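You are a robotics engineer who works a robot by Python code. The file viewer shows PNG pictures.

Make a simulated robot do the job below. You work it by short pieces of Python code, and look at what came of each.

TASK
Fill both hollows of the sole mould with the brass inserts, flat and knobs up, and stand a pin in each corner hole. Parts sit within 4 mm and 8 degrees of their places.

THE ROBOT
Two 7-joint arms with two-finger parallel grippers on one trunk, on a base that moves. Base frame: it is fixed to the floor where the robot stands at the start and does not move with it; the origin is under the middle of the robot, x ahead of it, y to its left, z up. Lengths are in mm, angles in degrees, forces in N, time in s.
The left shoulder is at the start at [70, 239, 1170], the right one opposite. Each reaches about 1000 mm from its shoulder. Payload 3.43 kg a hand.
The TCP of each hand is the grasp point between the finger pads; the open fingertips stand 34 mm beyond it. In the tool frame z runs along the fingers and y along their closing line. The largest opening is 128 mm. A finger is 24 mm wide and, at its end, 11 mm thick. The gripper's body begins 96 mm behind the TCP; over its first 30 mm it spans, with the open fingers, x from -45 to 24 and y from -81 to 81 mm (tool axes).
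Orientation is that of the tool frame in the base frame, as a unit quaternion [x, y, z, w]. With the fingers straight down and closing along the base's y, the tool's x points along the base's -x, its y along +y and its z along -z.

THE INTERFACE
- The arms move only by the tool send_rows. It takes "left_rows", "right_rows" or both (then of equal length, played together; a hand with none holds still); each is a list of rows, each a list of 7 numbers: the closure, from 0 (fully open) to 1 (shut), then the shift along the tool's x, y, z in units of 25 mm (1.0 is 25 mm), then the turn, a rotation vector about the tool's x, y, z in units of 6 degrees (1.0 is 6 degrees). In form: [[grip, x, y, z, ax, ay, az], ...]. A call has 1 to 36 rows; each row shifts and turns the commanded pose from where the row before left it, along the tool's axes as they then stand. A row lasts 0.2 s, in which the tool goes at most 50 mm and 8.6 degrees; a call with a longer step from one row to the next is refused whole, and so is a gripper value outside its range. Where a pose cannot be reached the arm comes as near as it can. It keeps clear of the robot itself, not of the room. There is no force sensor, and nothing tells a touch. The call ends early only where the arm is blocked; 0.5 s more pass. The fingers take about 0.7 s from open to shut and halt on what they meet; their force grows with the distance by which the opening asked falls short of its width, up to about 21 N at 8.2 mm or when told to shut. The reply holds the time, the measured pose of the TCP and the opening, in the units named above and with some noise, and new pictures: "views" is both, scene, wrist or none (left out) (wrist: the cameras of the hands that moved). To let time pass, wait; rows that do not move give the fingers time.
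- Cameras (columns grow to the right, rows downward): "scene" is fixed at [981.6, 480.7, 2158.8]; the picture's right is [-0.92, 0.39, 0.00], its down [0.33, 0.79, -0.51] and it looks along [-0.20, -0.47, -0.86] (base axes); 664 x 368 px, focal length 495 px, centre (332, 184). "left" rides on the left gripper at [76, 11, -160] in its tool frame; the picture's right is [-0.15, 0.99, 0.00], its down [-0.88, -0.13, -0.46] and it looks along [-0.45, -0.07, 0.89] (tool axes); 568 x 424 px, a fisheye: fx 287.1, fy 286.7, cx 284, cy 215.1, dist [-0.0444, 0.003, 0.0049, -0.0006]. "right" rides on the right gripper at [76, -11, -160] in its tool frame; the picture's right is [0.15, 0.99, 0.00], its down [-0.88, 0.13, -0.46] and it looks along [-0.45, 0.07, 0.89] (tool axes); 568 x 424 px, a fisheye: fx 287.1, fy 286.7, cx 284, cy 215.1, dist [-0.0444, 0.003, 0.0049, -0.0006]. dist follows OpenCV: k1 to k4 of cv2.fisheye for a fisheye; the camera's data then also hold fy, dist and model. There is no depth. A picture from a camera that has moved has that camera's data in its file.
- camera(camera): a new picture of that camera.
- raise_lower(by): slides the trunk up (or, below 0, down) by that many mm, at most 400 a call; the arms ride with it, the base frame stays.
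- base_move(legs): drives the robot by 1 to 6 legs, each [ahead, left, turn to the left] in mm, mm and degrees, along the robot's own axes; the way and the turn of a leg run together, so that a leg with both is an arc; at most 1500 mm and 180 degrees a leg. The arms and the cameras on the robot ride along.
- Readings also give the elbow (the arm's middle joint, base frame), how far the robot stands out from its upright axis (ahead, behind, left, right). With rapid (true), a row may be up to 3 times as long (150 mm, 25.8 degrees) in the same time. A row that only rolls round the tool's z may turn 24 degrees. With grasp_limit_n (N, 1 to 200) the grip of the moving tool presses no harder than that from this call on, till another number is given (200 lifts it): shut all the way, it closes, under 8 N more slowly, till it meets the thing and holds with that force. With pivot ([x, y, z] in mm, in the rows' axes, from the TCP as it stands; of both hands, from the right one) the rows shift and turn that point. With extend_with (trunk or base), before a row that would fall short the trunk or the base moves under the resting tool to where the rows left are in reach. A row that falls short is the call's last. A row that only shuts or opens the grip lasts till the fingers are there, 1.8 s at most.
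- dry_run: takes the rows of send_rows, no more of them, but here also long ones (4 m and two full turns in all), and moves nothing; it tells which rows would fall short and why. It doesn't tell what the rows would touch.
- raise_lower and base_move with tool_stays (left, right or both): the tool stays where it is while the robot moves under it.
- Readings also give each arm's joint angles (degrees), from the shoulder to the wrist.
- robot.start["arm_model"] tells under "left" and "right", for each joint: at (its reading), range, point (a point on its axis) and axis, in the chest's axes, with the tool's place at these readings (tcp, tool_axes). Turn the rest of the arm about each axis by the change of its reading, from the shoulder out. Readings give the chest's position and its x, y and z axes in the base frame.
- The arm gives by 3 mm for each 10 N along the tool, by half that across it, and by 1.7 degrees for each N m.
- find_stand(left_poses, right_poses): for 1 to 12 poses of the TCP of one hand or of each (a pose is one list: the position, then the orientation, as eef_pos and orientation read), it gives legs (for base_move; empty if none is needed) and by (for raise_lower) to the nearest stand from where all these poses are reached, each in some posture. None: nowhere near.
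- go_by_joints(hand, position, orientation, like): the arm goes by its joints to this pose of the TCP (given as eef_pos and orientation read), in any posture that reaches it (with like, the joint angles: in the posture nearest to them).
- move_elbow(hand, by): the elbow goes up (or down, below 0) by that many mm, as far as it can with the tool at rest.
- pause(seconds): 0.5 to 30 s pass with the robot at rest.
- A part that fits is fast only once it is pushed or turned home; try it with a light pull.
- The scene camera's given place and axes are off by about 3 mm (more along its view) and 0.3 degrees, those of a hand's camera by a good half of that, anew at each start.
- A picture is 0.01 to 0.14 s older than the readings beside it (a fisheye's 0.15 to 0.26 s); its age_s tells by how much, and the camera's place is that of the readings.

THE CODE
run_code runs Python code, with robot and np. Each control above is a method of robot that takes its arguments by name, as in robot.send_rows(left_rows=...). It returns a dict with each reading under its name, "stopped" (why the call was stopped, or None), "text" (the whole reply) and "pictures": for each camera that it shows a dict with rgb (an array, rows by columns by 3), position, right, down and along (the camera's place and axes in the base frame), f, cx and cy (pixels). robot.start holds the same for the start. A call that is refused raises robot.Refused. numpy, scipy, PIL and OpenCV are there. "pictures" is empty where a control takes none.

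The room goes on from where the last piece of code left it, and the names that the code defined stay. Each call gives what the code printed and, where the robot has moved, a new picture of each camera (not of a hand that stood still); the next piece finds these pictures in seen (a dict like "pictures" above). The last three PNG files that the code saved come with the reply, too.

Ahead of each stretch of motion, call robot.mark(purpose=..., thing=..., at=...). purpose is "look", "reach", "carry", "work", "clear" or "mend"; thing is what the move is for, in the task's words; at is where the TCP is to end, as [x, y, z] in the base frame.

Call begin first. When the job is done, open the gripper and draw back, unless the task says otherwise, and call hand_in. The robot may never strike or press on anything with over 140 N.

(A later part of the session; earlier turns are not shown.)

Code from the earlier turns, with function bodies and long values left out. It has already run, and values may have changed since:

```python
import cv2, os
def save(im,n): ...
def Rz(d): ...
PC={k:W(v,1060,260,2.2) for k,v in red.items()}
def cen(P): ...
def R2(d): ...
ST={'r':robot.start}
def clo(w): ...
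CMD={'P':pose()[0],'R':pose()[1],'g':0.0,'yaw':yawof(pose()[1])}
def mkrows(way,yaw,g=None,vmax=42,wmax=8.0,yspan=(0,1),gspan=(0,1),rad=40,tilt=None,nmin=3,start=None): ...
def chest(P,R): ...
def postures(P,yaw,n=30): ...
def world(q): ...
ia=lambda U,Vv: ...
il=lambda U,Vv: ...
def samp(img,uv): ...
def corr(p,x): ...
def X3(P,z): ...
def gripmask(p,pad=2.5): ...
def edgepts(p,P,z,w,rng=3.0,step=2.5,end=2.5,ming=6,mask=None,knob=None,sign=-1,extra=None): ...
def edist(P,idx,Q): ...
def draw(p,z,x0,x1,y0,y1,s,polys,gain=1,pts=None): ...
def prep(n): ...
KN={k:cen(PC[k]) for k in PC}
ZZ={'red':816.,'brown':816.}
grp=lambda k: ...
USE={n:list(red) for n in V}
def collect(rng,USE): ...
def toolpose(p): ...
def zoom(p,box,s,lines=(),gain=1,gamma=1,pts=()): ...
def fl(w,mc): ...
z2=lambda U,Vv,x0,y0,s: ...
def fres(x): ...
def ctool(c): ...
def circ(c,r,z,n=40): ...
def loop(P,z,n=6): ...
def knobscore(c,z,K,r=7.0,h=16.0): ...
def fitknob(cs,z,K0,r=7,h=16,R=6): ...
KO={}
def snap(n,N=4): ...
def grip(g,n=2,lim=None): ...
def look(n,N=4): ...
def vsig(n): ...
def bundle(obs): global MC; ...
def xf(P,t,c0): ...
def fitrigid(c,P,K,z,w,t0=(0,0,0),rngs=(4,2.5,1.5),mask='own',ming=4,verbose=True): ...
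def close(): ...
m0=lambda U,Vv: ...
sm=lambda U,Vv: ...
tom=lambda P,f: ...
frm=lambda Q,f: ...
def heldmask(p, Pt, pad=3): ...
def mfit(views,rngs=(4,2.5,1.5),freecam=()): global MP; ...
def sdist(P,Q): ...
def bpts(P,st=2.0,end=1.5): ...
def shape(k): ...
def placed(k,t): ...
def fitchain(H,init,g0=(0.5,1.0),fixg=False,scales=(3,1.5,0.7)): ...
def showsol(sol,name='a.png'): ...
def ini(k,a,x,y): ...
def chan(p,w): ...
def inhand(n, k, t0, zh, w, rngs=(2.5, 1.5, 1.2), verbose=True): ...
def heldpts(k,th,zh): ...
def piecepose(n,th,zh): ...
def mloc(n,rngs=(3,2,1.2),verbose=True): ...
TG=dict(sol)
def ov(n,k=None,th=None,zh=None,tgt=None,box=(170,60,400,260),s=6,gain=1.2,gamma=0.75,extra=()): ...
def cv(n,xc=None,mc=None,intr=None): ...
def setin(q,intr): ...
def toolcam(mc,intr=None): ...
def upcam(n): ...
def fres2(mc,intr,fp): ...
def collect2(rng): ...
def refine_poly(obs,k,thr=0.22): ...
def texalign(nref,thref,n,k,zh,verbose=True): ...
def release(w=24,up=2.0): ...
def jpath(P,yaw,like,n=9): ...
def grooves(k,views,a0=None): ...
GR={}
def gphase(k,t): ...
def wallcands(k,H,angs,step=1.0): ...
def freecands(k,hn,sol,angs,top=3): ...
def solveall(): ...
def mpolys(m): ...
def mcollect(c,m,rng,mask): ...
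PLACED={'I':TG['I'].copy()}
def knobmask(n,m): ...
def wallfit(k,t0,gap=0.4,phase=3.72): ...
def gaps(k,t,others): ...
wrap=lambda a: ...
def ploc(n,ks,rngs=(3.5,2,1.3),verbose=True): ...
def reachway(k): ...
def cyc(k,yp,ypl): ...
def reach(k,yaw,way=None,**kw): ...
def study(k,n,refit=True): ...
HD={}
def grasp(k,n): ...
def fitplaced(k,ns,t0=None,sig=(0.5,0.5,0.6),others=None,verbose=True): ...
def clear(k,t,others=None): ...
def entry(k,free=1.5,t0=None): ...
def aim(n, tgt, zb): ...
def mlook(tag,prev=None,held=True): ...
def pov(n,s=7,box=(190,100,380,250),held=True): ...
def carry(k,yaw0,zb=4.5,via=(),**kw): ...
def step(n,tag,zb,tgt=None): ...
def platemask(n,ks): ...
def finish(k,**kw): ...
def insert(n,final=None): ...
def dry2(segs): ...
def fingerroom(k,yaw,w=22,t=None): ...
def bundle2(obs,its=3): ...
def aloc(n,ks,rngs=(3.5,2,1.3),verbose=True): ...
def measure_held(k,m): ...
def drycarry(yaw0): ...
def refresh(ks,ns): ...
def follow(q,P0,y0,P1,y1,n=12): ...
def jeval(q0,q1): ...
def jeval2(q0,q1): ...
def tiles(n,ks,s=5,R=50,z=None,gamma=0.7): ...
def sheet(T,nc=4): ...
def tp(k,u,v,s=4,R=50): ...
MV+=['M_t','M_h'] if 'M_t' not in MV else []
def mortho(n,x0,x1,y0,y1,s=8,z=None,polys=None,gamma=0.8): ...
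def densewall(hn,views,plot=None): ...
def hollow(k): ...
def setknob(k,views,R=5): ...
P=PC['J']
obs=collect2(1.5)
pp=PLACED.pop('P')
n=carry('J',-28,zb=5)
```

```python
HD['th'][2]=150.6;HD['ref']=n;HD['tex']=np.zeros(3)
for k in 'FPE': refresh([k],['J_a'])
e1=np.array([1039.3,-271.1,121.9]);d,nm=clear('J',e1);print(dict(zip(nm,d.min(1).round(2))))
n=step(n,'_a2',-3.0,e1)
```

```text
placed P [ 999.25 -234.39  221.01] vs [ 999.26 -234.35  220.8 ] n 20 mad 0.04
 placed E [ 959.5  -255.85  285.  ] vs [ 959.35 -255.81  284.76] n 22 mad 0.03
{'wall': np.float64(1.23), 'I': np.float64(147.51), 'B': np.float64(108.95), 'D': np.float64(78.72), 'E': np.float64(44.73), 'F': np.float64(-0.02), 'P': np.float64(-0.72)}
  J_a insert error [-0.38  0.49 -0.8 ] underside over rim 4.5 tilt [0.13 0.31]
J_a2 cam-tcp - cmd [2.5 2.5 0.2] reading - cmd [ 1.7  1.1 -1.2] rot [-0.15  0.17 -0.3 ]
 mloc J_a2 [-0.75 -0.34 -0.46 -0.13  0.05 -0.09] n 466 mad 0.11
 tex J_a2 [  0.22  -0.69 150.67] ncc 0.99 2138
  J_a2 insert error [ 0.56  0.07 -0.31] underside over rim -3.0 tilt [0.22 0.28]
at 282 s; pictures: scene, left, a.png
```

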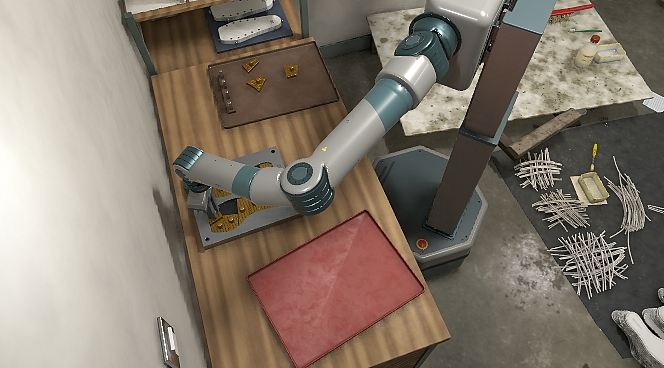

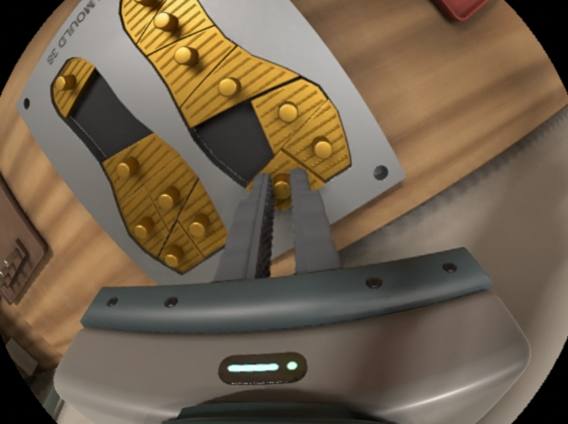

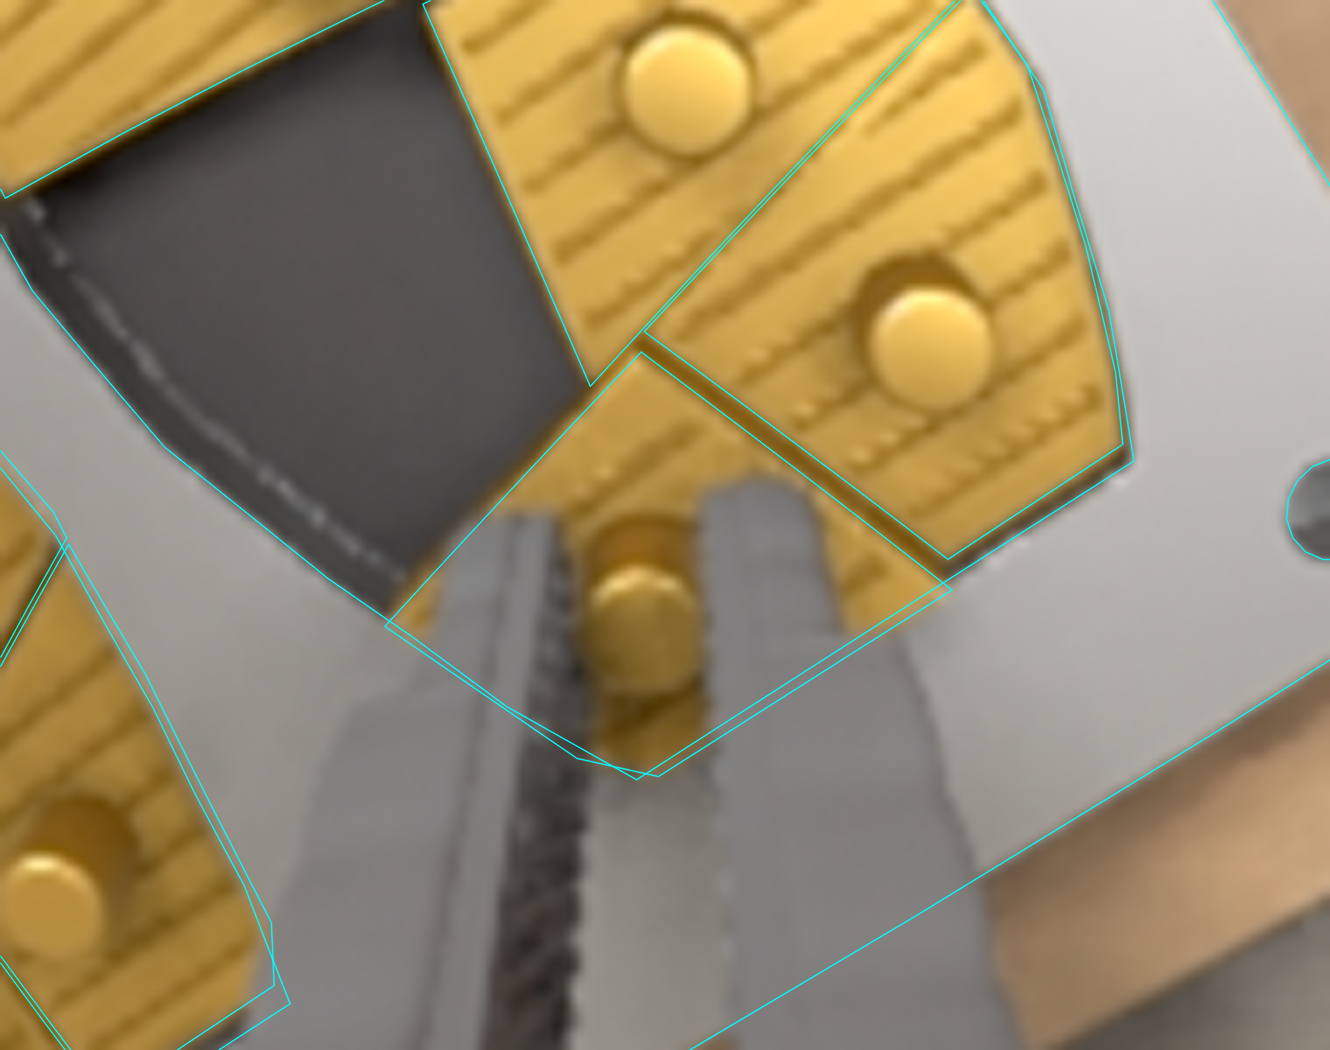

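```python
def slidestep(n,tag,zb,tgt):
    Pn,yw=aim(n,tgt,zb)
    r1,e1_=mkrows([np.r_[Pn[:2],CMD['P'][2]-0.2]],yw,vmax=3,nmin=1);r2,e2_=mkrows([Pn],yw,vmax=3,nmin=2,start=e1_)
    r=robot.send_rows(left_rows=r1+[[1.0,0,0,0,0,0,0]]+r2);ST['r']=r
    if r['stopped']: print(r['text']);raise RuntimeError('stopped')
    CMD.update(e2_);m=mlook(tag);aim(m,tgt,zb);save(pov(m),'a.png');return m
e2=np.array([1040.7,-271.8,122.0])
n=slidestep(n,'_b',-7.8,e2)
if HD['zb']<-6.6 and np.abs(HD['tex'][:2]).max()<0.7: n=step(n,'_c',-13.6,np.array([1040.5,-271.9,122.0]))
```

```text
J_a2 insert error [-0.84  0.77 -0.41] underside over rim -3.0 tilt [0.22 0.28]
J_b cam-tcp - cmd [2.1 0.9 0.4] reading - cmd [-0.6  0.4  0.6] rot [-0.09  0.12 -0.18]
 mloc J_b [-0.31  1.16 -0.27 -0.14  0.12 -0.13] n 464 mad 0.12
 tex J_b [  0.27  -0.71 150.72] ncc 0.99 2138
  J_b insert error [-0.16 -0.16  0.09] underside over rim -7.5 tilt [0.24 0.23]
  J_b insert error [ 0.04 -0.06  0.09] underside over rim -7.5 tilt [0.24 0.23]
t 284.5 n 3 P [1041.8 -271.2  885. ] err [2.4 1.2 0.8] rot err [-0.08  0.14 -0.19] w 14.1 q [56.7, 79.6, -74.9, 81.6, 86.8, -71.5, 23.3] elb [816.0, -39.8, 1228.9]
J_c cam-tcp - cmd [ 1.3  0.9 -0.1] reading - cmd [2.3 1.1 0.8] rot [-0.05  0.14 -0.26]
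 mloc J_c [ 0.41  0.21  0.49 -0.12  0.04  0.02] n 457 mad 0.11
 tex J_c [  0.24  -0.71 150.73] ncc 0.94 2138
  J_c insert error [ 0.26 -0.6   0.07] underside over rim -13.3 tilt [0.18 0.17]
at 285 s; pictures: scene, left, a.png
```

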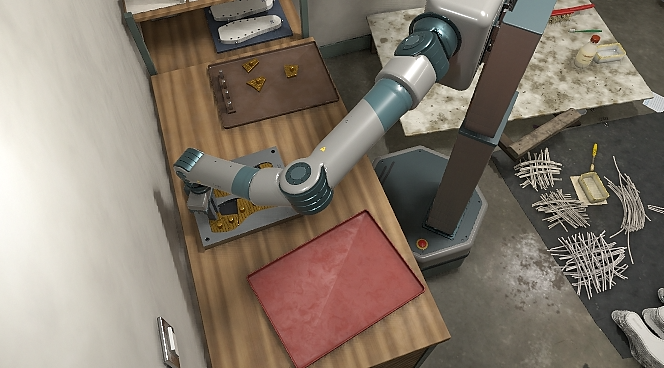

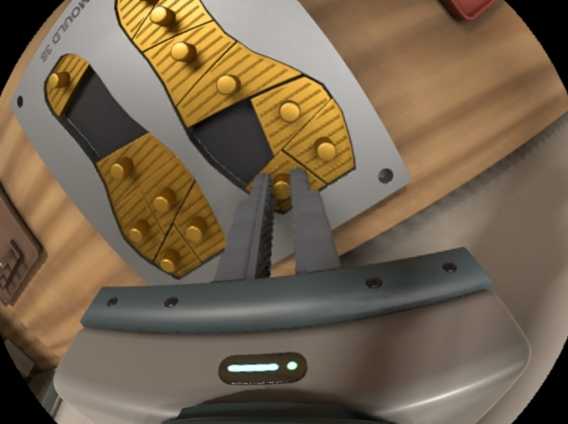

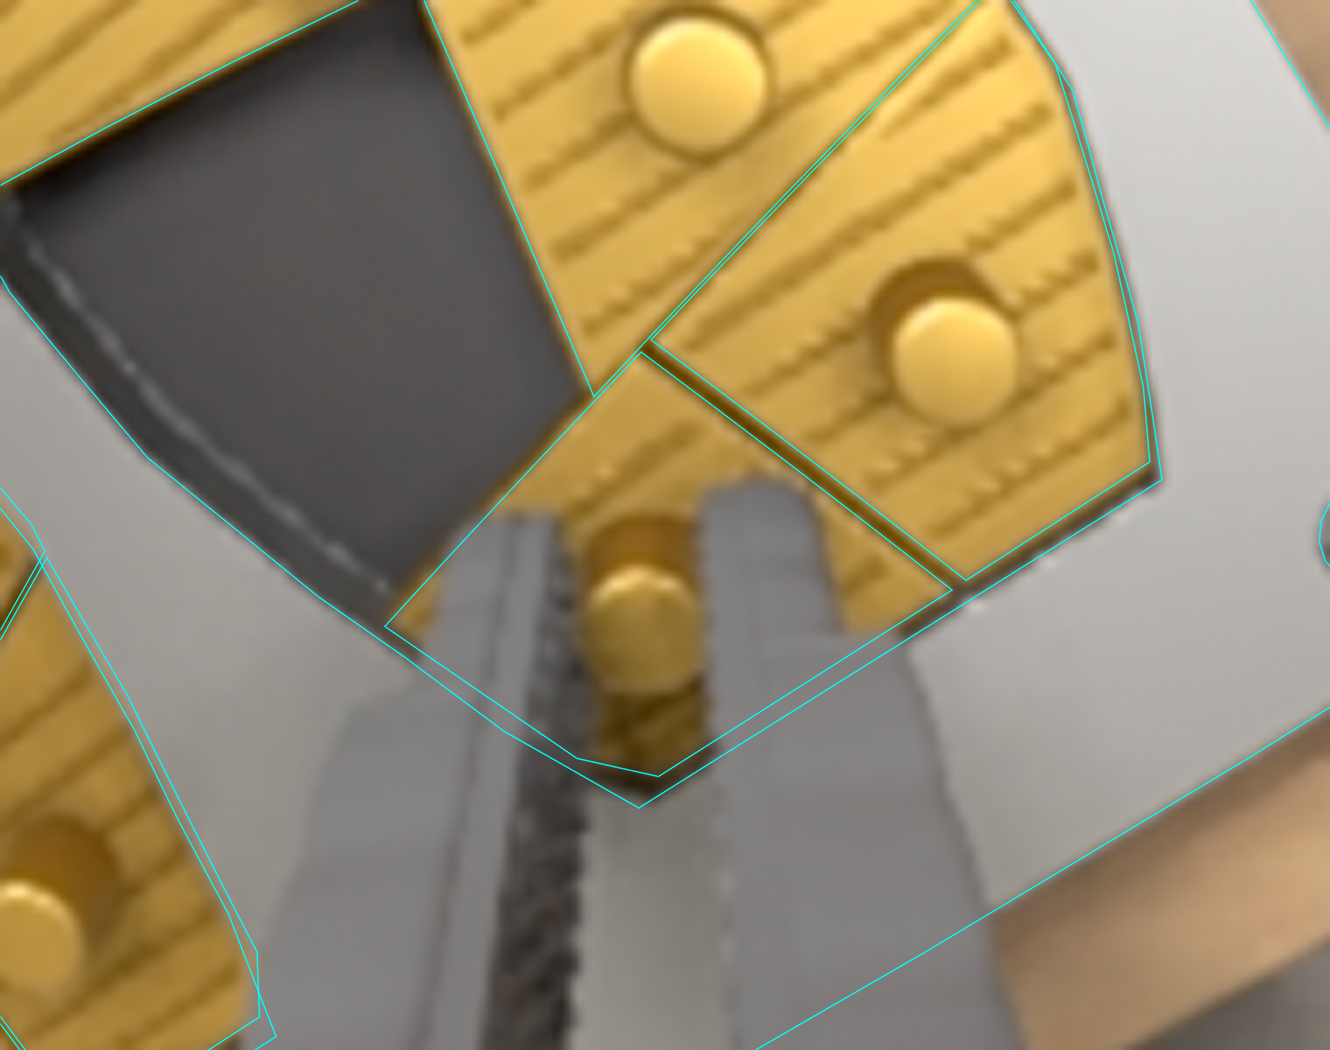

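```python
n=finish('J',w=21)
refresh(['E','P','J'],['J_d','J_c'] ) if False else None
for k,vs_ in(('E',['J_a','J_b','J_c','J_d']),('P',['J_a','J_b','J_c','J_d']),('J',['J_d'])): refresh([k],vs_)
cyc('N',-15,-91)
n=reach('N',-15);aloc(n,USE[n]);study('N',n);print(GR['N'],ZZ);e=entry('N')
```

```text
w 20.7 None
t 287.4 n 4 P [1040.2 -273.2  936.2] err [ 0.8 -0.8 -1.8] rot err [ 0.06  0.22 -0.3 ] w 20.7 q [60.0, 81.7, -71.9, 84.4, 87.0, -78.0, 24.0] elb [811.7, -28.8, 1243.2]
J_d cam-tcp - cmd [ 0.9 -0.2 -0.9] reading - cmd [ 0.9 -0.9 -1.8] rot [ 0.01  0.15 -0.26]
 mloc J_d [ 0.92  1.03 -0.82 -0.16  0.08  0.04] n 498 mad 0.12
 placed J [1040.21 -272.57  122.05] vs [1040.76 -272.5   122.07] n 13 mad 0.04
 placed E [ 959.49 -255.85  285.13] vs [ 959.5  -255.85  285.  ] n 88 mad 0.06
 placed P [ 999.24 -234.44  220.82] vs [ 999.25 -234.39  221.01] n 80 mad 0.06
 placed J [1040.19 -272.58  122.07] vs [1040.21 -272.57  122.05] n 13 mad 0.06
[13, 26] every row is in reach
t 293.4 n 21 P [ 617.4 -738.8  904.4] err [-0.5  1.3  0.3] rot err [-0.03 -0.23  0.07] w 31.7 q [67.5, 22.2, -80.4, 99.2, 69.3, -93.9, 109.5] elb [783.7, -439.7, 1131.9]
N_h cam-tcp - cmd [-0.3  3.2  0.9] reading - cmd [-0.3  1.1  0.3] rot [ 0.05 -0.14 -0.11]
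 ploc N_h [ 0.71 -0.32  0.73 -0.01 -0.02  0.03] n 44 mad 0.13 ['K', 'N']
 aloc N_h [ 0.71 -0.32  0.73 -0.01 -0.02  0.03] sd z 0.69 n 44 mad 0.13 ['K', 'N']
cost 659 n 14965 z [832.43 832.4  846.91] +- [0.79 0.79 0.79] rel 0.21 MC [-0.47  1.25 -0.87 -0.06 -0.23 -0.09] IN [1.17 0.37 0.39]
N edge 2 len 30 bend 0.88 at 7.5 0.21
N edge 3 len 33 bend 0.66 at 24.5 0.25
cost 629 n 14950 z [832.43 832.4  846.91] +- [0.79 0.79 0.79] rel 0.21 MC [-0.47  1.25 -0.87 -0.06 -0.23 -0.09] IN [1.18 0.37 0.39]
knob [ 619.85 -738.88] [0. 0.] ['M_t', 'M_h', 'M_g', 'N_h']
N [ 996.57 -278.45  284.15] wall gap [0.25 0.31 0.39 0.5 ] (np.float64(3.66), np.float64(0.25))
{'P': [0.02, 0.3, 0.52], 'J': [-0.2, 0.09, 0.33]}
(np.float64(74.5), np.float64(0.6740028114959343), np.float64(0.049176192642139314)) {'red': np.float64(832.4283602191746), 'brown': np.float64(832.4042822682533)}
  nominal [ 996.57 -278.45  284.15] {'wall': 0.27, 'E': 2.01, 'P': 0.01, 'J': -0.21}
  entry [ 995.2  -278.35  283.62] {'wall': 0.3, 'E': 0.76, 'P': 0.45, 'J': 1.34}
at 294 s; pictures: scene, left, b.png, a.png
```

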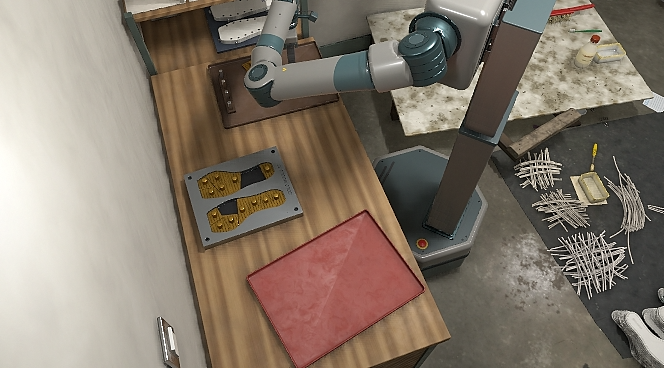

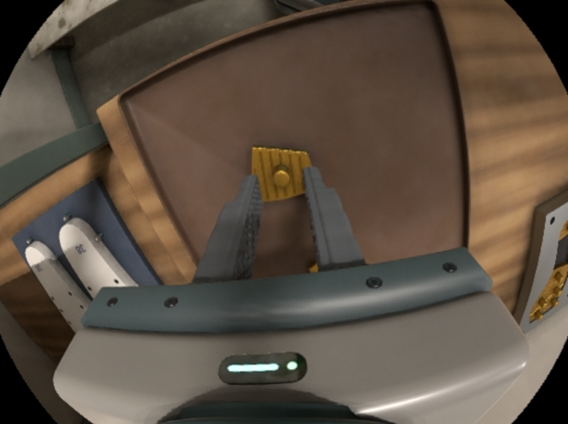

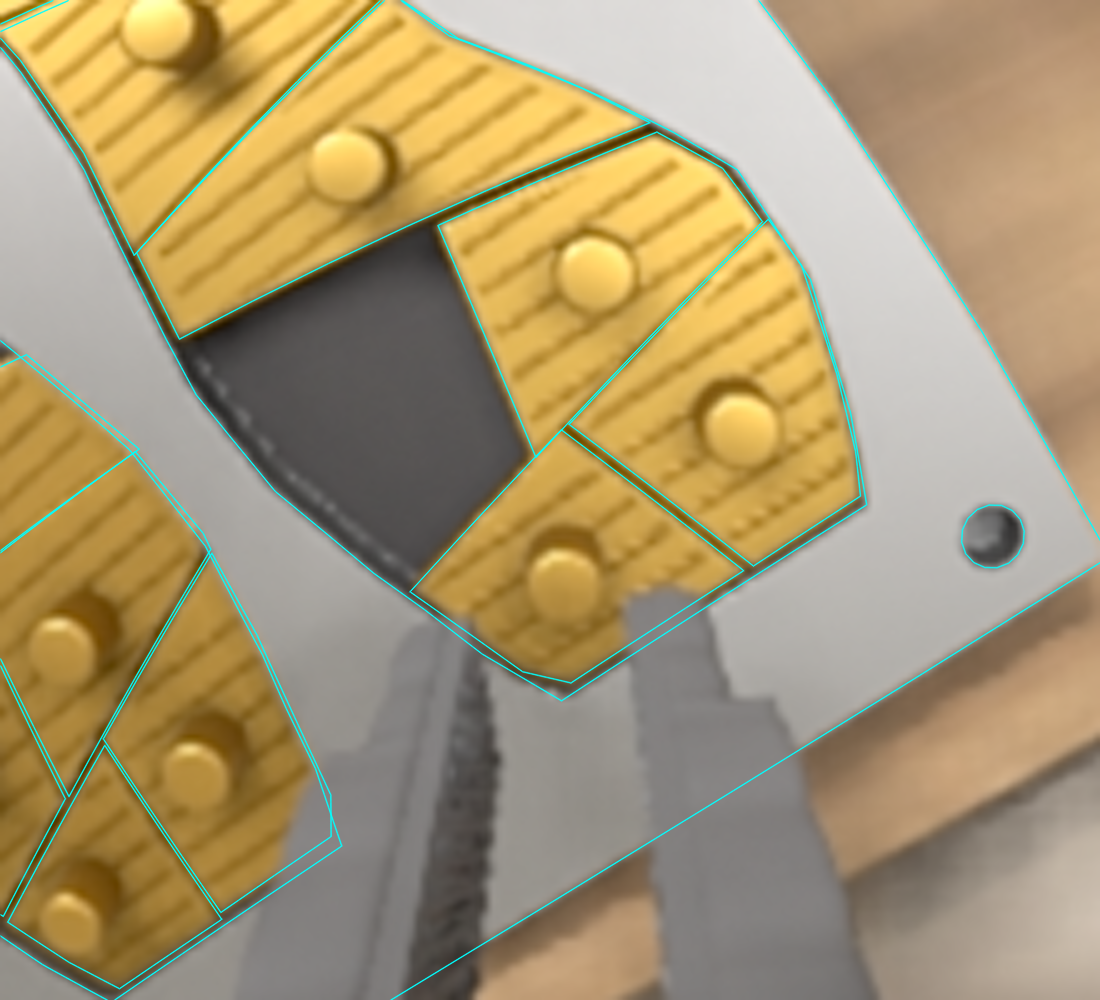

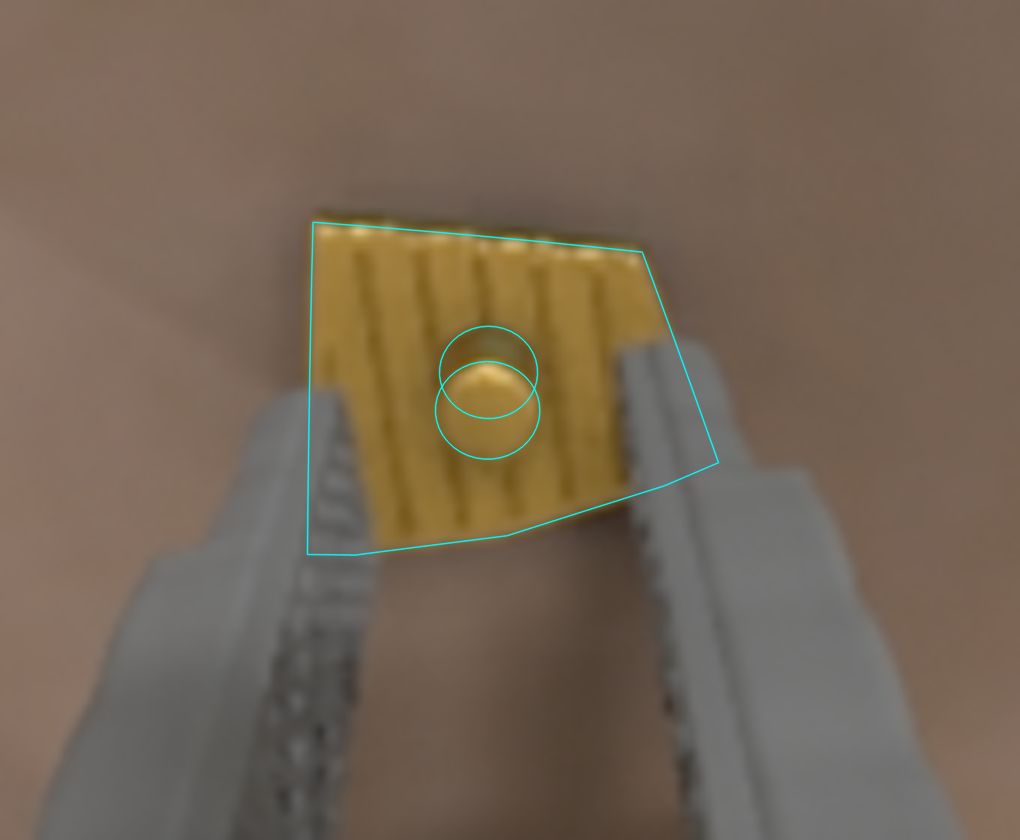

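```python
ZG=41.0
grasp('N','N_h');save(cv2.imread('a.png')[...,::-1],'b.png')
assert abs(HD['th'][0])<2.2 and abs(HD['th'][1])<2 and -43.5<HD['zh']<-39.3
E2=entry('N');HD['entry']=E2+[0,0.7,0]
assert drycarry(-91);n=carry('N',-91,zb=5)
```

```text
off [0.4 3.  1.2] move [  1.5  -1.8 -32. ]
t 295.3 n 5 P [ 618.5 -742.5  871.8] err [-0.9 -0.7 -0.4] rot err [-0.03 -0.23  0.07] w 31.7 q [65.2, 21.7, -81.5, 96.5, 66.8, -91.5, 107.8] elb [775.6, -439.4, 1115.1]
w 14.2 None 296.0
N_g cam-tcp - cmd [0.2 0.8 1.1] reading - cmd [-1.1 -1.  -0.6] rot [ 0.09 -0.19 -0.09]
 aloc N_g [ 1.23  1.85 -0.72  0.03 -0.    0.04] sd z 0.9 n 28 mad 0.13 ['N']
 rigid [-1.11 -0.23 15.  ] n 35 mean 0.02 mad 0.07
before closing [ -1.12  -0.19 -40.14] 15.05 tilt [-0.19 -0.12]
  nominal [ 996.57 -278.45  284.15] {'wall': 0.27, 'E': 2.01, 'P': 0.01, 'J': -0.21}
  entry [ 995.2  -278.35  283.62] {'wall': 0.3, 'E': 0.76, 'P': 0.45, 'J': 1.34}
24 every row is in reach
t 302.4 n 23 P [ 995.1 -278.4  901.4] err [ 1.4  0.8 -0.3] rot err [-0.08 -0.24  0.01] w 14.2 q [60.2, 83.6, -79.3, 93.4, 85.3, -71.1, -31.2] elb [808.1, -19.2, 1249.2]
N_a cam-tcp - cmd [ 1.6 -0.8 -0. ] reading - cmd [ 1.2  0.8 -0.3] rot [-0.07 -0.09 -0.1 ]
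 mloc N_a [ 0.32  0.68  0.73  0.09 -0.02  0.01] n 384 mad 0.18
 tex N_a [-1.2   0.14 15.26] ncc 0.69 3828
  N_a insert error [ 0.38 -0.28 -0.09] underside over rim 7.2 tilt [-0.11 -0.02]
at 303 s; pictures: scene, left, b.png, a.png
```

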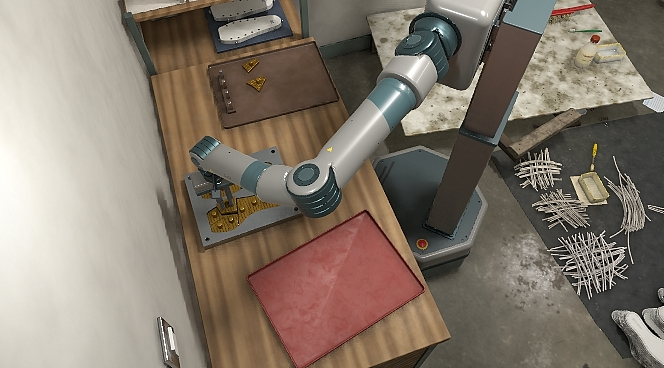

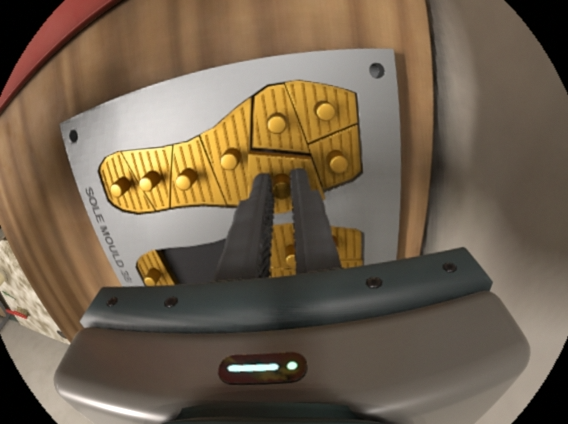

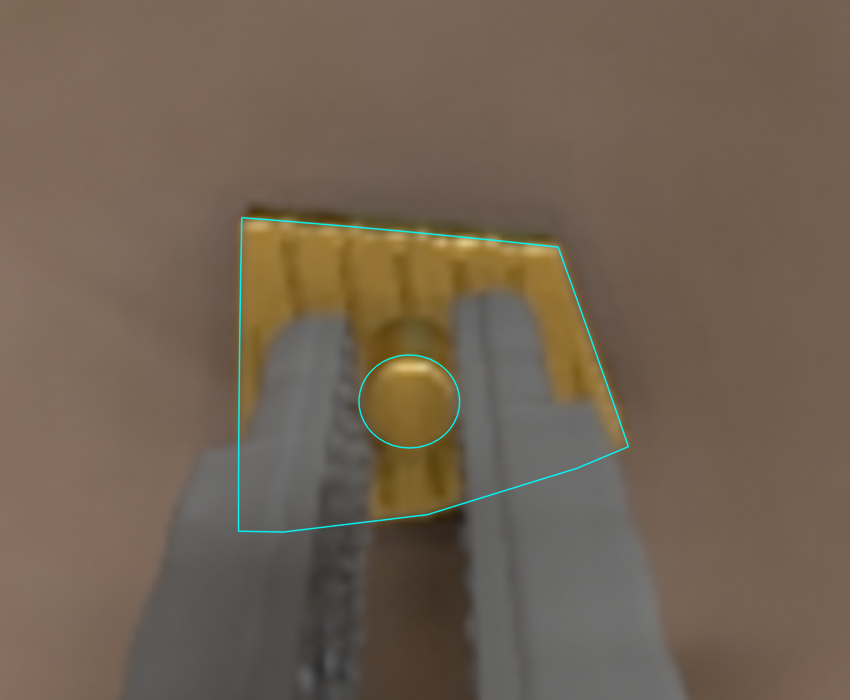

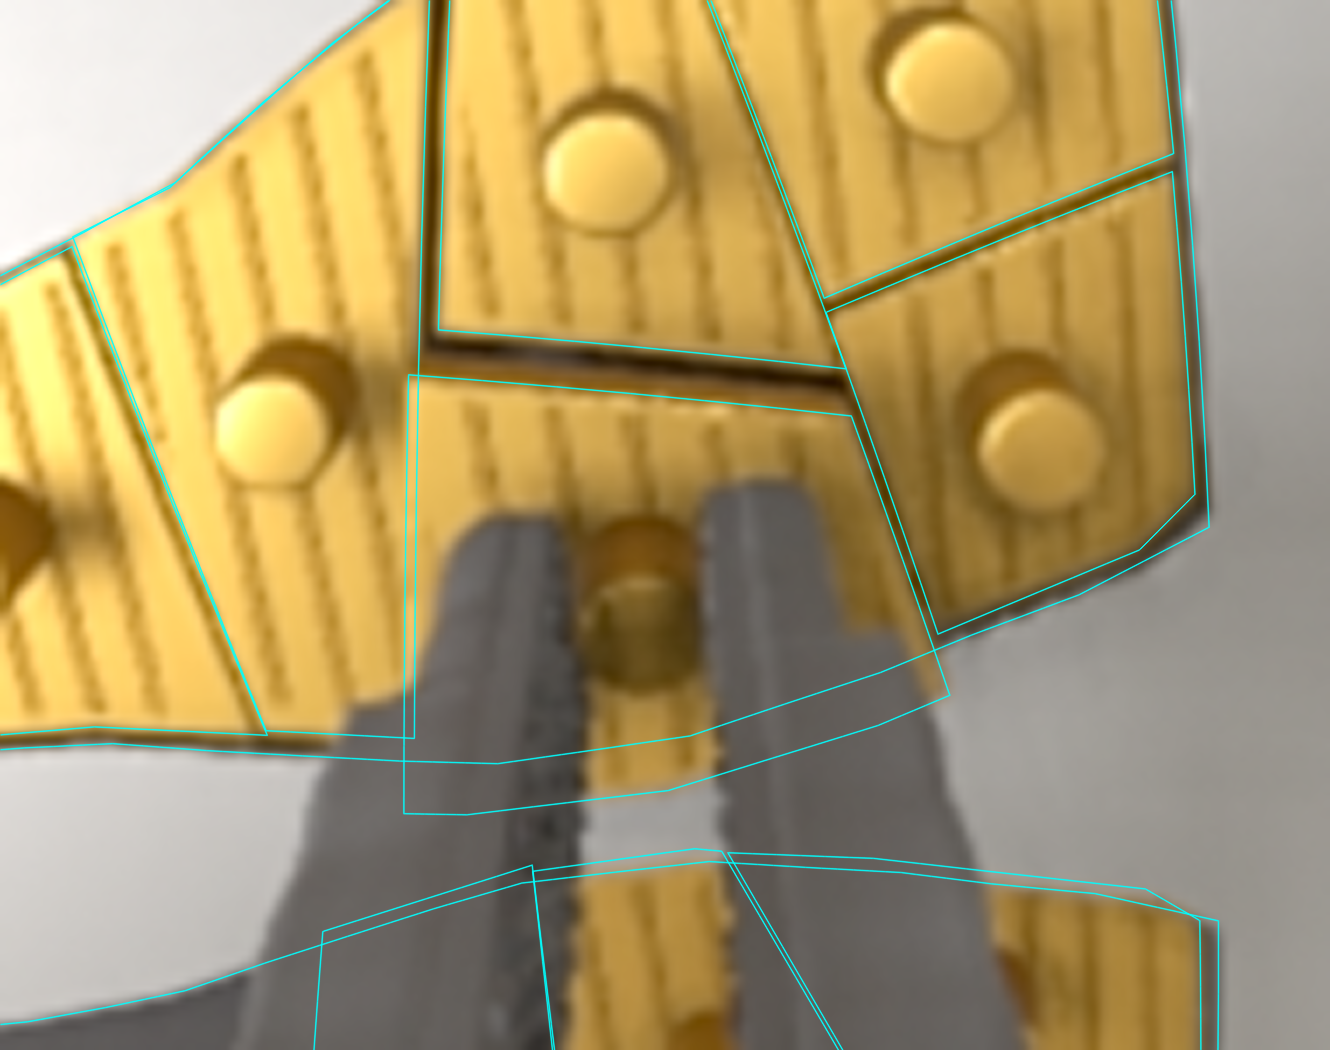

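```python
HD['ref']=n;HD['tex']=np.zeros(3)
n=step(n,'_a2',-2.5,E2+[0.1,0.7,0])
if HD['zb']<-1.5 and np.abs(HD['tex'][:2]).max()<0.6:
    n=slidestep(n,'_b',-7.8,E2+[0.15,-0.15,0])
    if HD['zb']<-6.6 and np.abs(HD['tex'][:2]).max()<0.7: n=step(n,'_c',-13.4,E2+[0.3,0,0])
```

```text
N_a insert error [ 0.28 -0.28 -0.09] underside over rim 7.2 tilt [-0.11 -0.02]
N_a2 cam-tcp - cmd [ 3.5  1.2 -0.1] reading - cmd [1.7 1.  1.1] rot [-0.02 -0.17 -0.07]
 mloc N_a2 [-1.4  -0.61  0.96  0.06  0.04 -0.08] n 379 mad 0.2
 tex N_a2 [-1.11 -0.23 15.02] ncc 0.99 3828
  N_a2 insert error [-0.05  0.6  -0.06] underside over rim -2.3 tilt [-0.13 -0.04]
  N_a2 insert error [-0.1   1.45 -0.06] underside over rim -2.3 tilt [-0.13 -0.04]
N_b cam-tcp - cmd [0.8 0.6 0.1] reading - cmd [ 1.7  0.9 -0.7] rot [-0.1  -0.21 -0.26]
 mloc N_b [0.84 0.14 0.18 0.11 0.05 0.06] n 375 mad 0.17
 tex N_b [-1.09 -0.25 14.97] ncc 0.99 3828
  N_b insert error [-0.25  0.3  -0.06] underside over rim -8.4 tilt [-0.16 -0.01]
  N_b insert error [-0.4   0.15 -0.06] underside over rim -8.4 tilt [-0.16 -0.01]
t 307.4 n 2 P [ 995.1 -280.6  882. ] err [ 1.2 -0.   0.5] rot err [-0.08 -0.24 -0.2 ] w 14.2 q [58.5, 82.6, -80.0, 92.3, 84.7, -68.7, -31.0] elb [809.7, -20.6, 1242.5]
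N_c cam-tcp - cmd [1.  1.6 1.9] reading - cmd [ 1.2 -0.   0.5] rot [-0.1  -0.27 -0.32]
 mloc N_c [ 0.24 -1.28 -0.42  0.11  0.05  0.07] n 373 mad 0.17
 tex N_c [-1.1  -0.23 15.05] ncc 0.98 3828
  N_c insert error [-0.38 -0.49 -0.05] underside over rim -12.2 tilt [-0.22 -0.01]
at 308 s; pictures: scene, left, a.png
```

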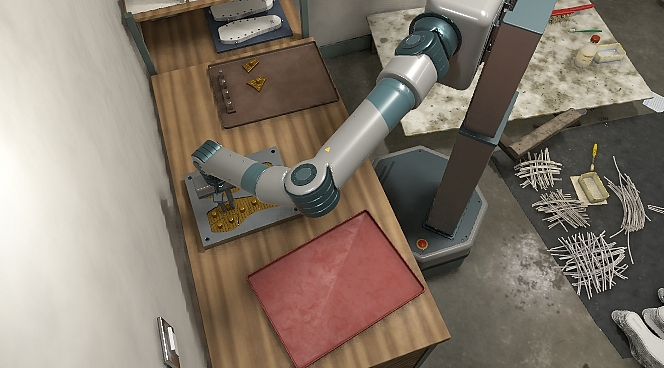

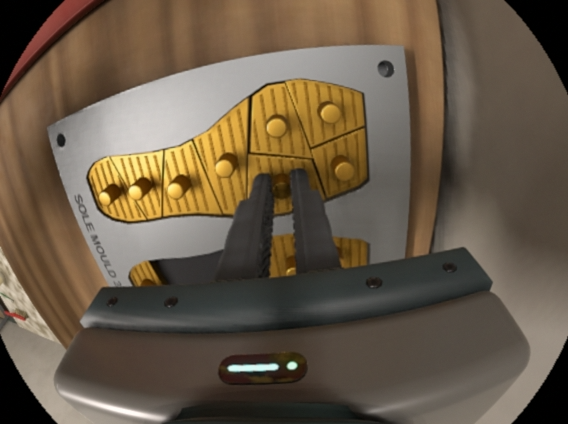

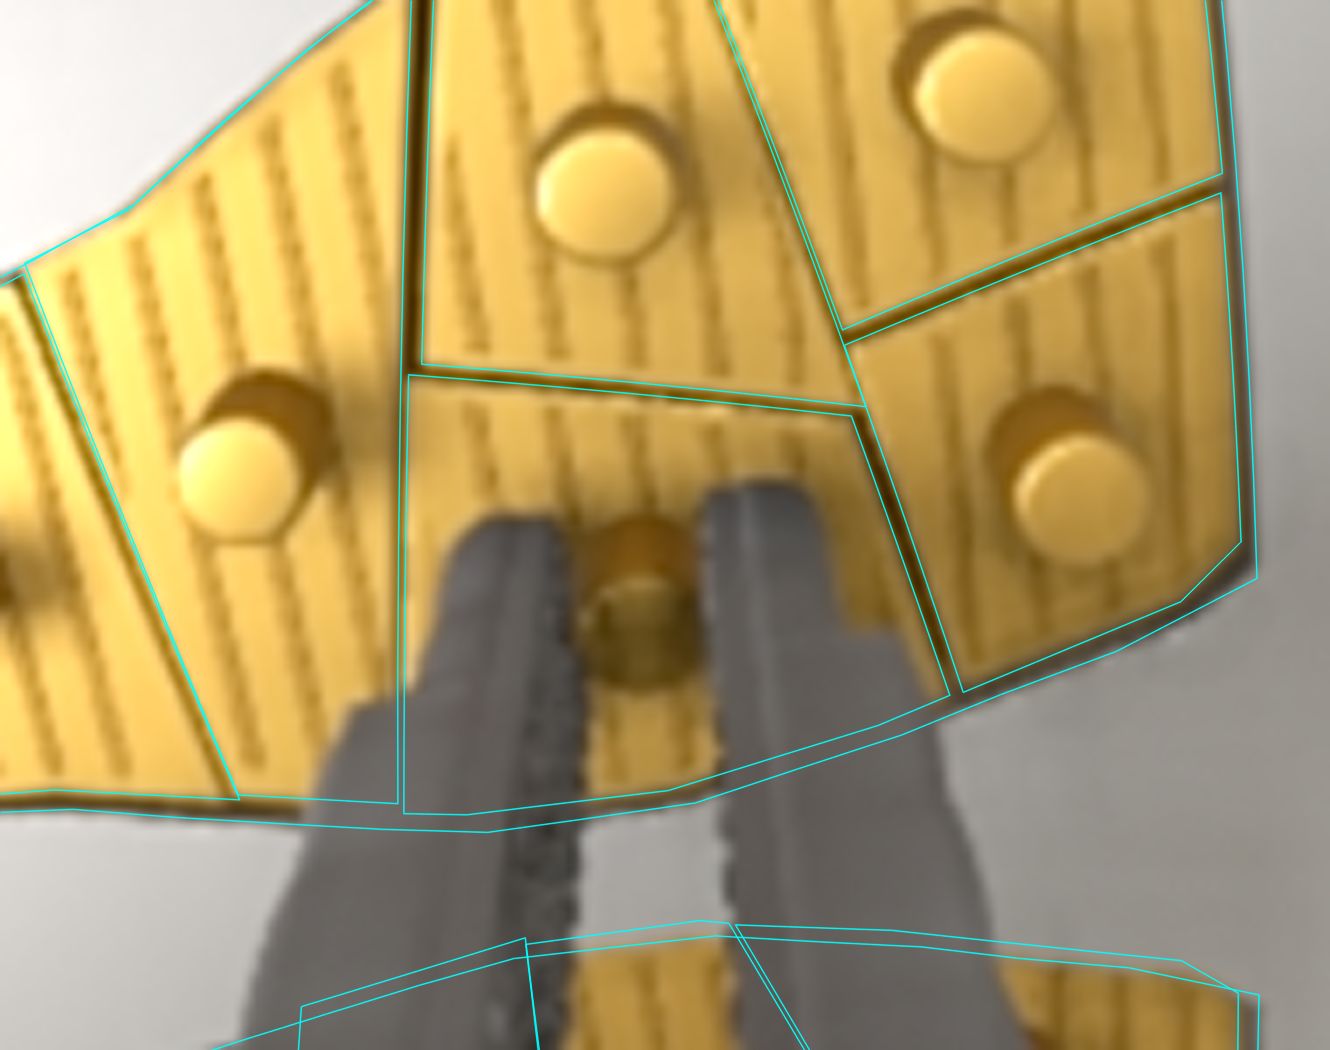

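```python
n=finish('N',w=21)
TG['K']=np.array([912,-352,66.9]);old=cen(PC['K']);KO['K']=np.array([750.6,-731.2]);KN['K']=KO['K'];TG['K'][:2]+=R2(66.9)@(KO['K']-old);GR.pop('K',None);GR.pop('L',None)
print([(y,fingerroom('K',y,21)) for y in range(-105,-50,15)]);cyc('K',-150,-83)
n=reach('K',-150);aloc(n,USE[n]);save(sheet(tiles(n,['K','L'],7),2),'a.png')
```

```text
w 20.9 None
t 310.0 n 4 P [ 994.9 -279.9  937.5] err [ 1.   0.7 -0.5] rot err [-0.08 -0.24 -0.2 ] w 20.9 q [61.9, 85.0, -76.2, 95.1, 86.0, -75.9, -31.1] elb [801.4, -11.5, 1258.1]
N_d cam-tcp - cmd [1.9 2.  1.5] reading - cmd [ 1.1  0.6 -0.3] rot [ 0.03 -0.15 -0.26]
 mloc N_d [ 0.35 -1.31 -1.38 -0.03 -0.01 -0.02] n 416 mad 0.16
[(-105, (6.8, 10.2)), (-90, (11.7, 9.2)), (-75, (8.3, 7.1)), (-60, (3.7, 9.1))]
[11, 21] every row is in reach
t 315.3 n 18 P [ 749.  -732.2  904. ] err [-1.2  2.   0.8] rot err [ 0.19  0.17 -0.34] w 32.4 q [73.2, 29.9, -84.6, 87.2, 75.7, -86.1, -43.2] elb [819.3, -400.8, 1172.1]
K_h cam-tcp - cmd [1. 3. 1.] reading - cmd [-1.1  2.2  0.7] rot [ 0.15  0.15 -0.4 ]
 ploc K_h [-2.03 -0.09 -0.46  0.04  0.03  0.09] n 93 mad 0.4 ['K', 'L']
 aloc K_h [-1.86 -0.12 -0.17  0.06  0.02  0.02] sd z 0.47 n 95 mad 0.36 ['MO', 'K', 'L']
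at 316 s; pictures: scene, left, b.png, a.png
```

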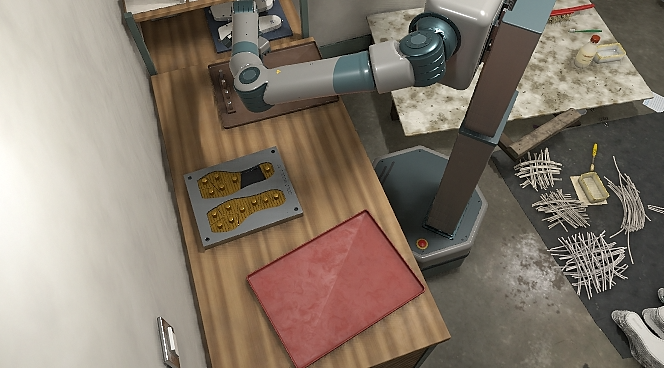

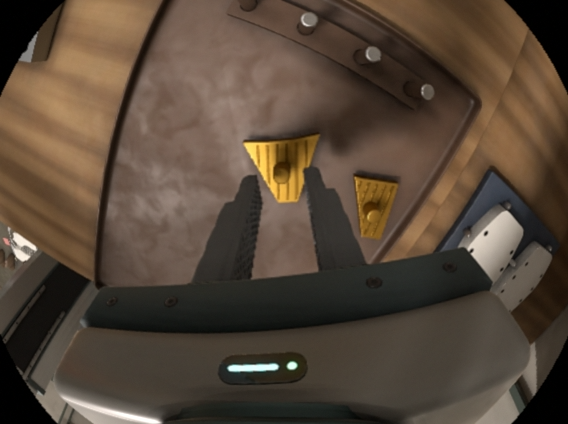

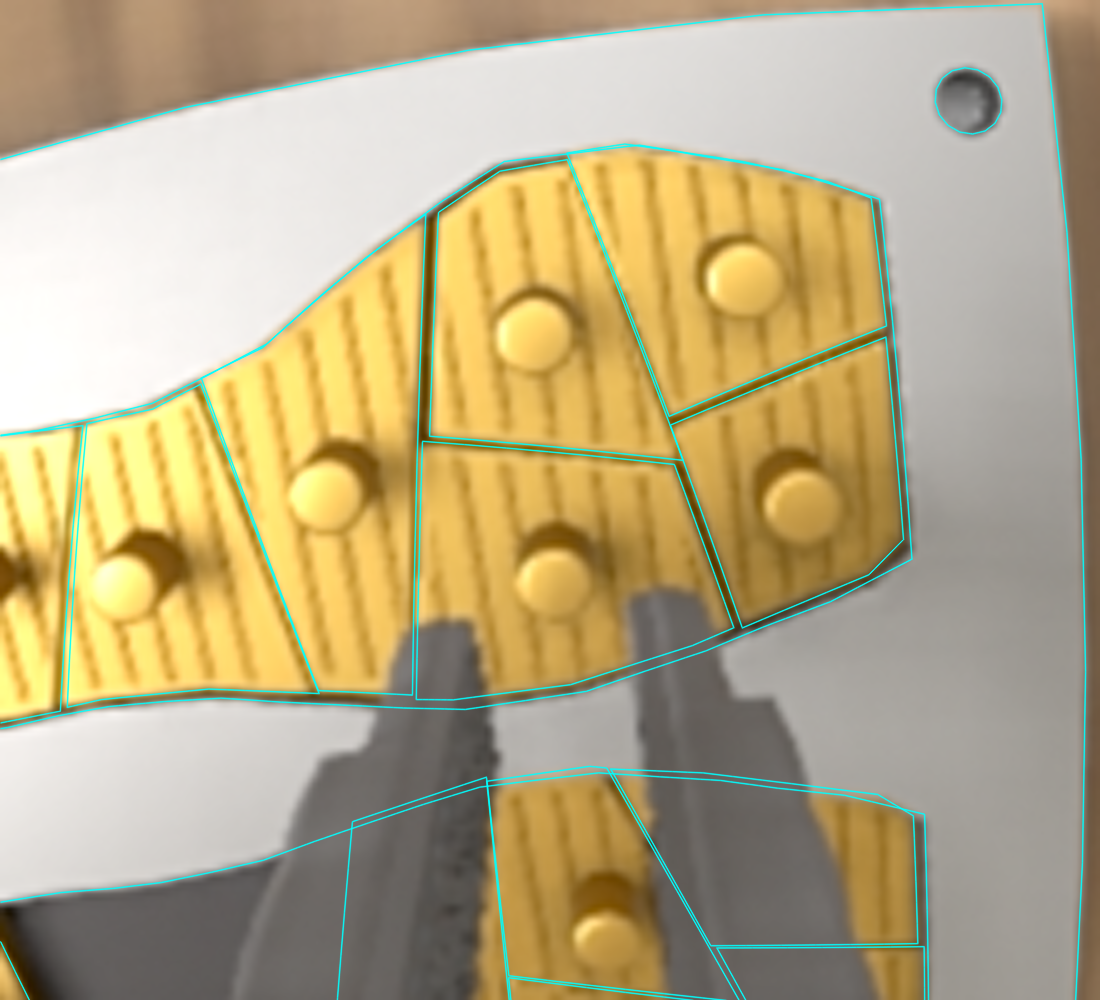

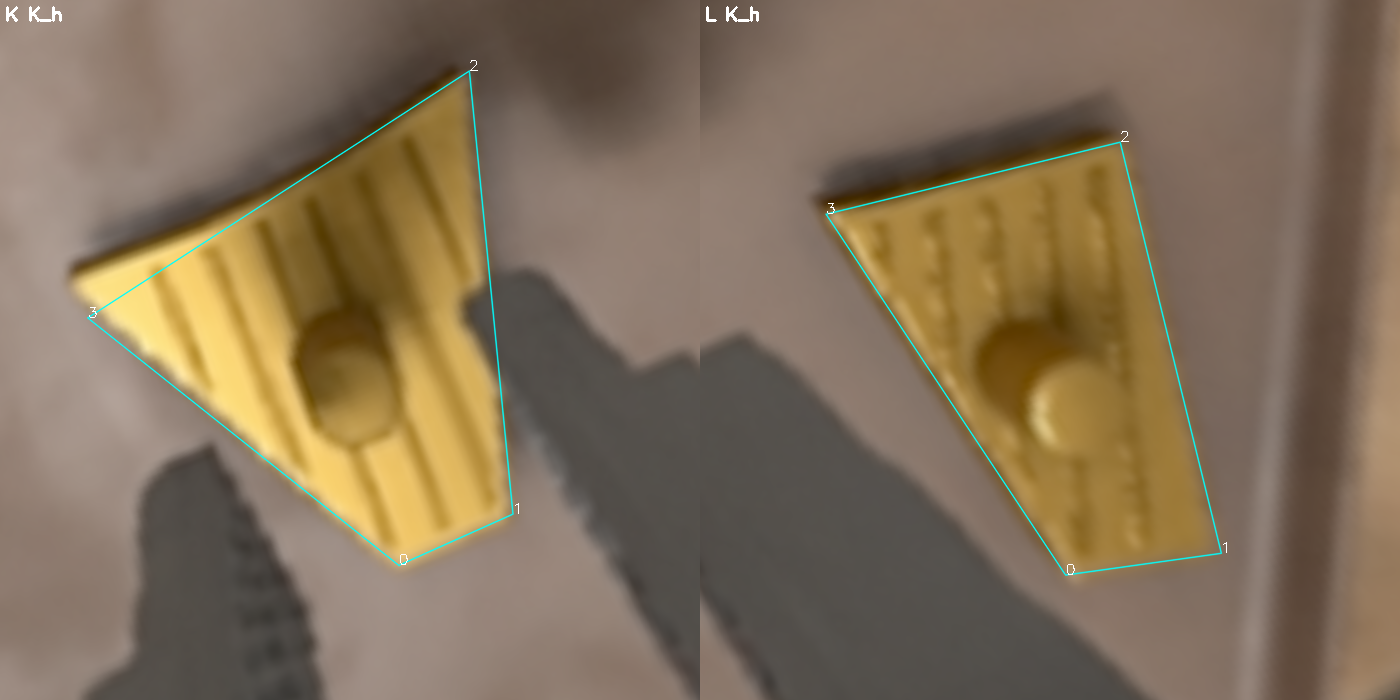

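```python
PC['K']=np.array([tp('K',u,v,7) for u,v in[(398,568),(513,514),(466,72),(345,153),(205,229),(68,283)]]);KO['K']=tp('K',343,357,7);KN['K']=KO['K']
aloc(n,USE[n])
# far oblique views are poor for these two: keep them only for the others
for v in('M_t','M_h','M_g','N_h'):
    if v in USE and v!='M_t': USE[v]=[k for k in USE[v] if k not in'KL']
obs=collect2(1.8);bundle2(obs,2)
TG['K']=np.array([912.5,-350,66.9])
study('K',n);print(GR['K'],ZZ)
setknob('L',['K_h'],6);print(GR['L']);TG['L']=wallfit('L',TG['L']);print(gaps('L',TG['L'],{**PLACED,'K':TG['K']}))
save(sheet(tiles(n,['K','L'],7),2),'a.png');showsol({**PLACED,'K':TG['K'],'L':TG['L']},'b.png')
```

```text
aloc K_h [-1.75 -0.21 -0.18  0.06  0.03 -0.  ] sd z 0.41 n 100 mad 0.17 ['MO', 'K', 'L']
cost 659 n 15112 z [832.33 832.3  846.84] +- [0.79 0.79 0.79] rel 0.21 MC [-0.52  1.24 -0.74 -0.05 -0.23 -0.09] IN [1.2  0.34 0.39]
cost 659 n 15109 z [832.32 832.29 846.84] +- [0.79 0.79 0.79] rel 0.21 MC [-0.52  1.24 -0.73 -0.05 -0.23 -0.09] IN [1.2  0.34 0.39]
K edge 1 len 64 bend -0.55 at 57.5 0.44
K edge 3 len 25 bend 0.33 at 19.5 0.55
cost 631 n 15095 z [832.32 832.29 846.83] +- [0.79 0.79 0.79] rel 0.21 MC [-0.53  1.24 -0.73 -0.05 -0.23 -0.09] IN [1.22 0.35 0.39]
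knob [ 749.97 -730.21] [-0.1  0.2] ['K_h']
K [ 910.6  -355.78   65.78] wall gap [0.36 0.39 0.46 0.77] (np.float64(3.72), np.float64(-0.23))
{'A': [0.84, 1.22, 1.33]}
(np.float64(112.4), np.float64(3.2033054500581413), np.float64(0.07597750761516328)) {'red': np.float64(832.3162816316808), 'brown': np.float64(832.2854771944774)}
L [ 746.2 -819. ] [-2.3  4.3] 0.14
(np.float64(97.9), np.float64(0.8866399056941363), np.float64(0.04534752998845493))
L [ 882.47 -360.72  260.52] wall gap [0.26 0.43 0.68 0.95] (np.float64(3.78), np.float64(0.01))
{'G': [1.35, 1.67, 1.92], 'K': [-1.72, -0.84, -0.18]}
at 316 s; pictures: a.png, b.png
```

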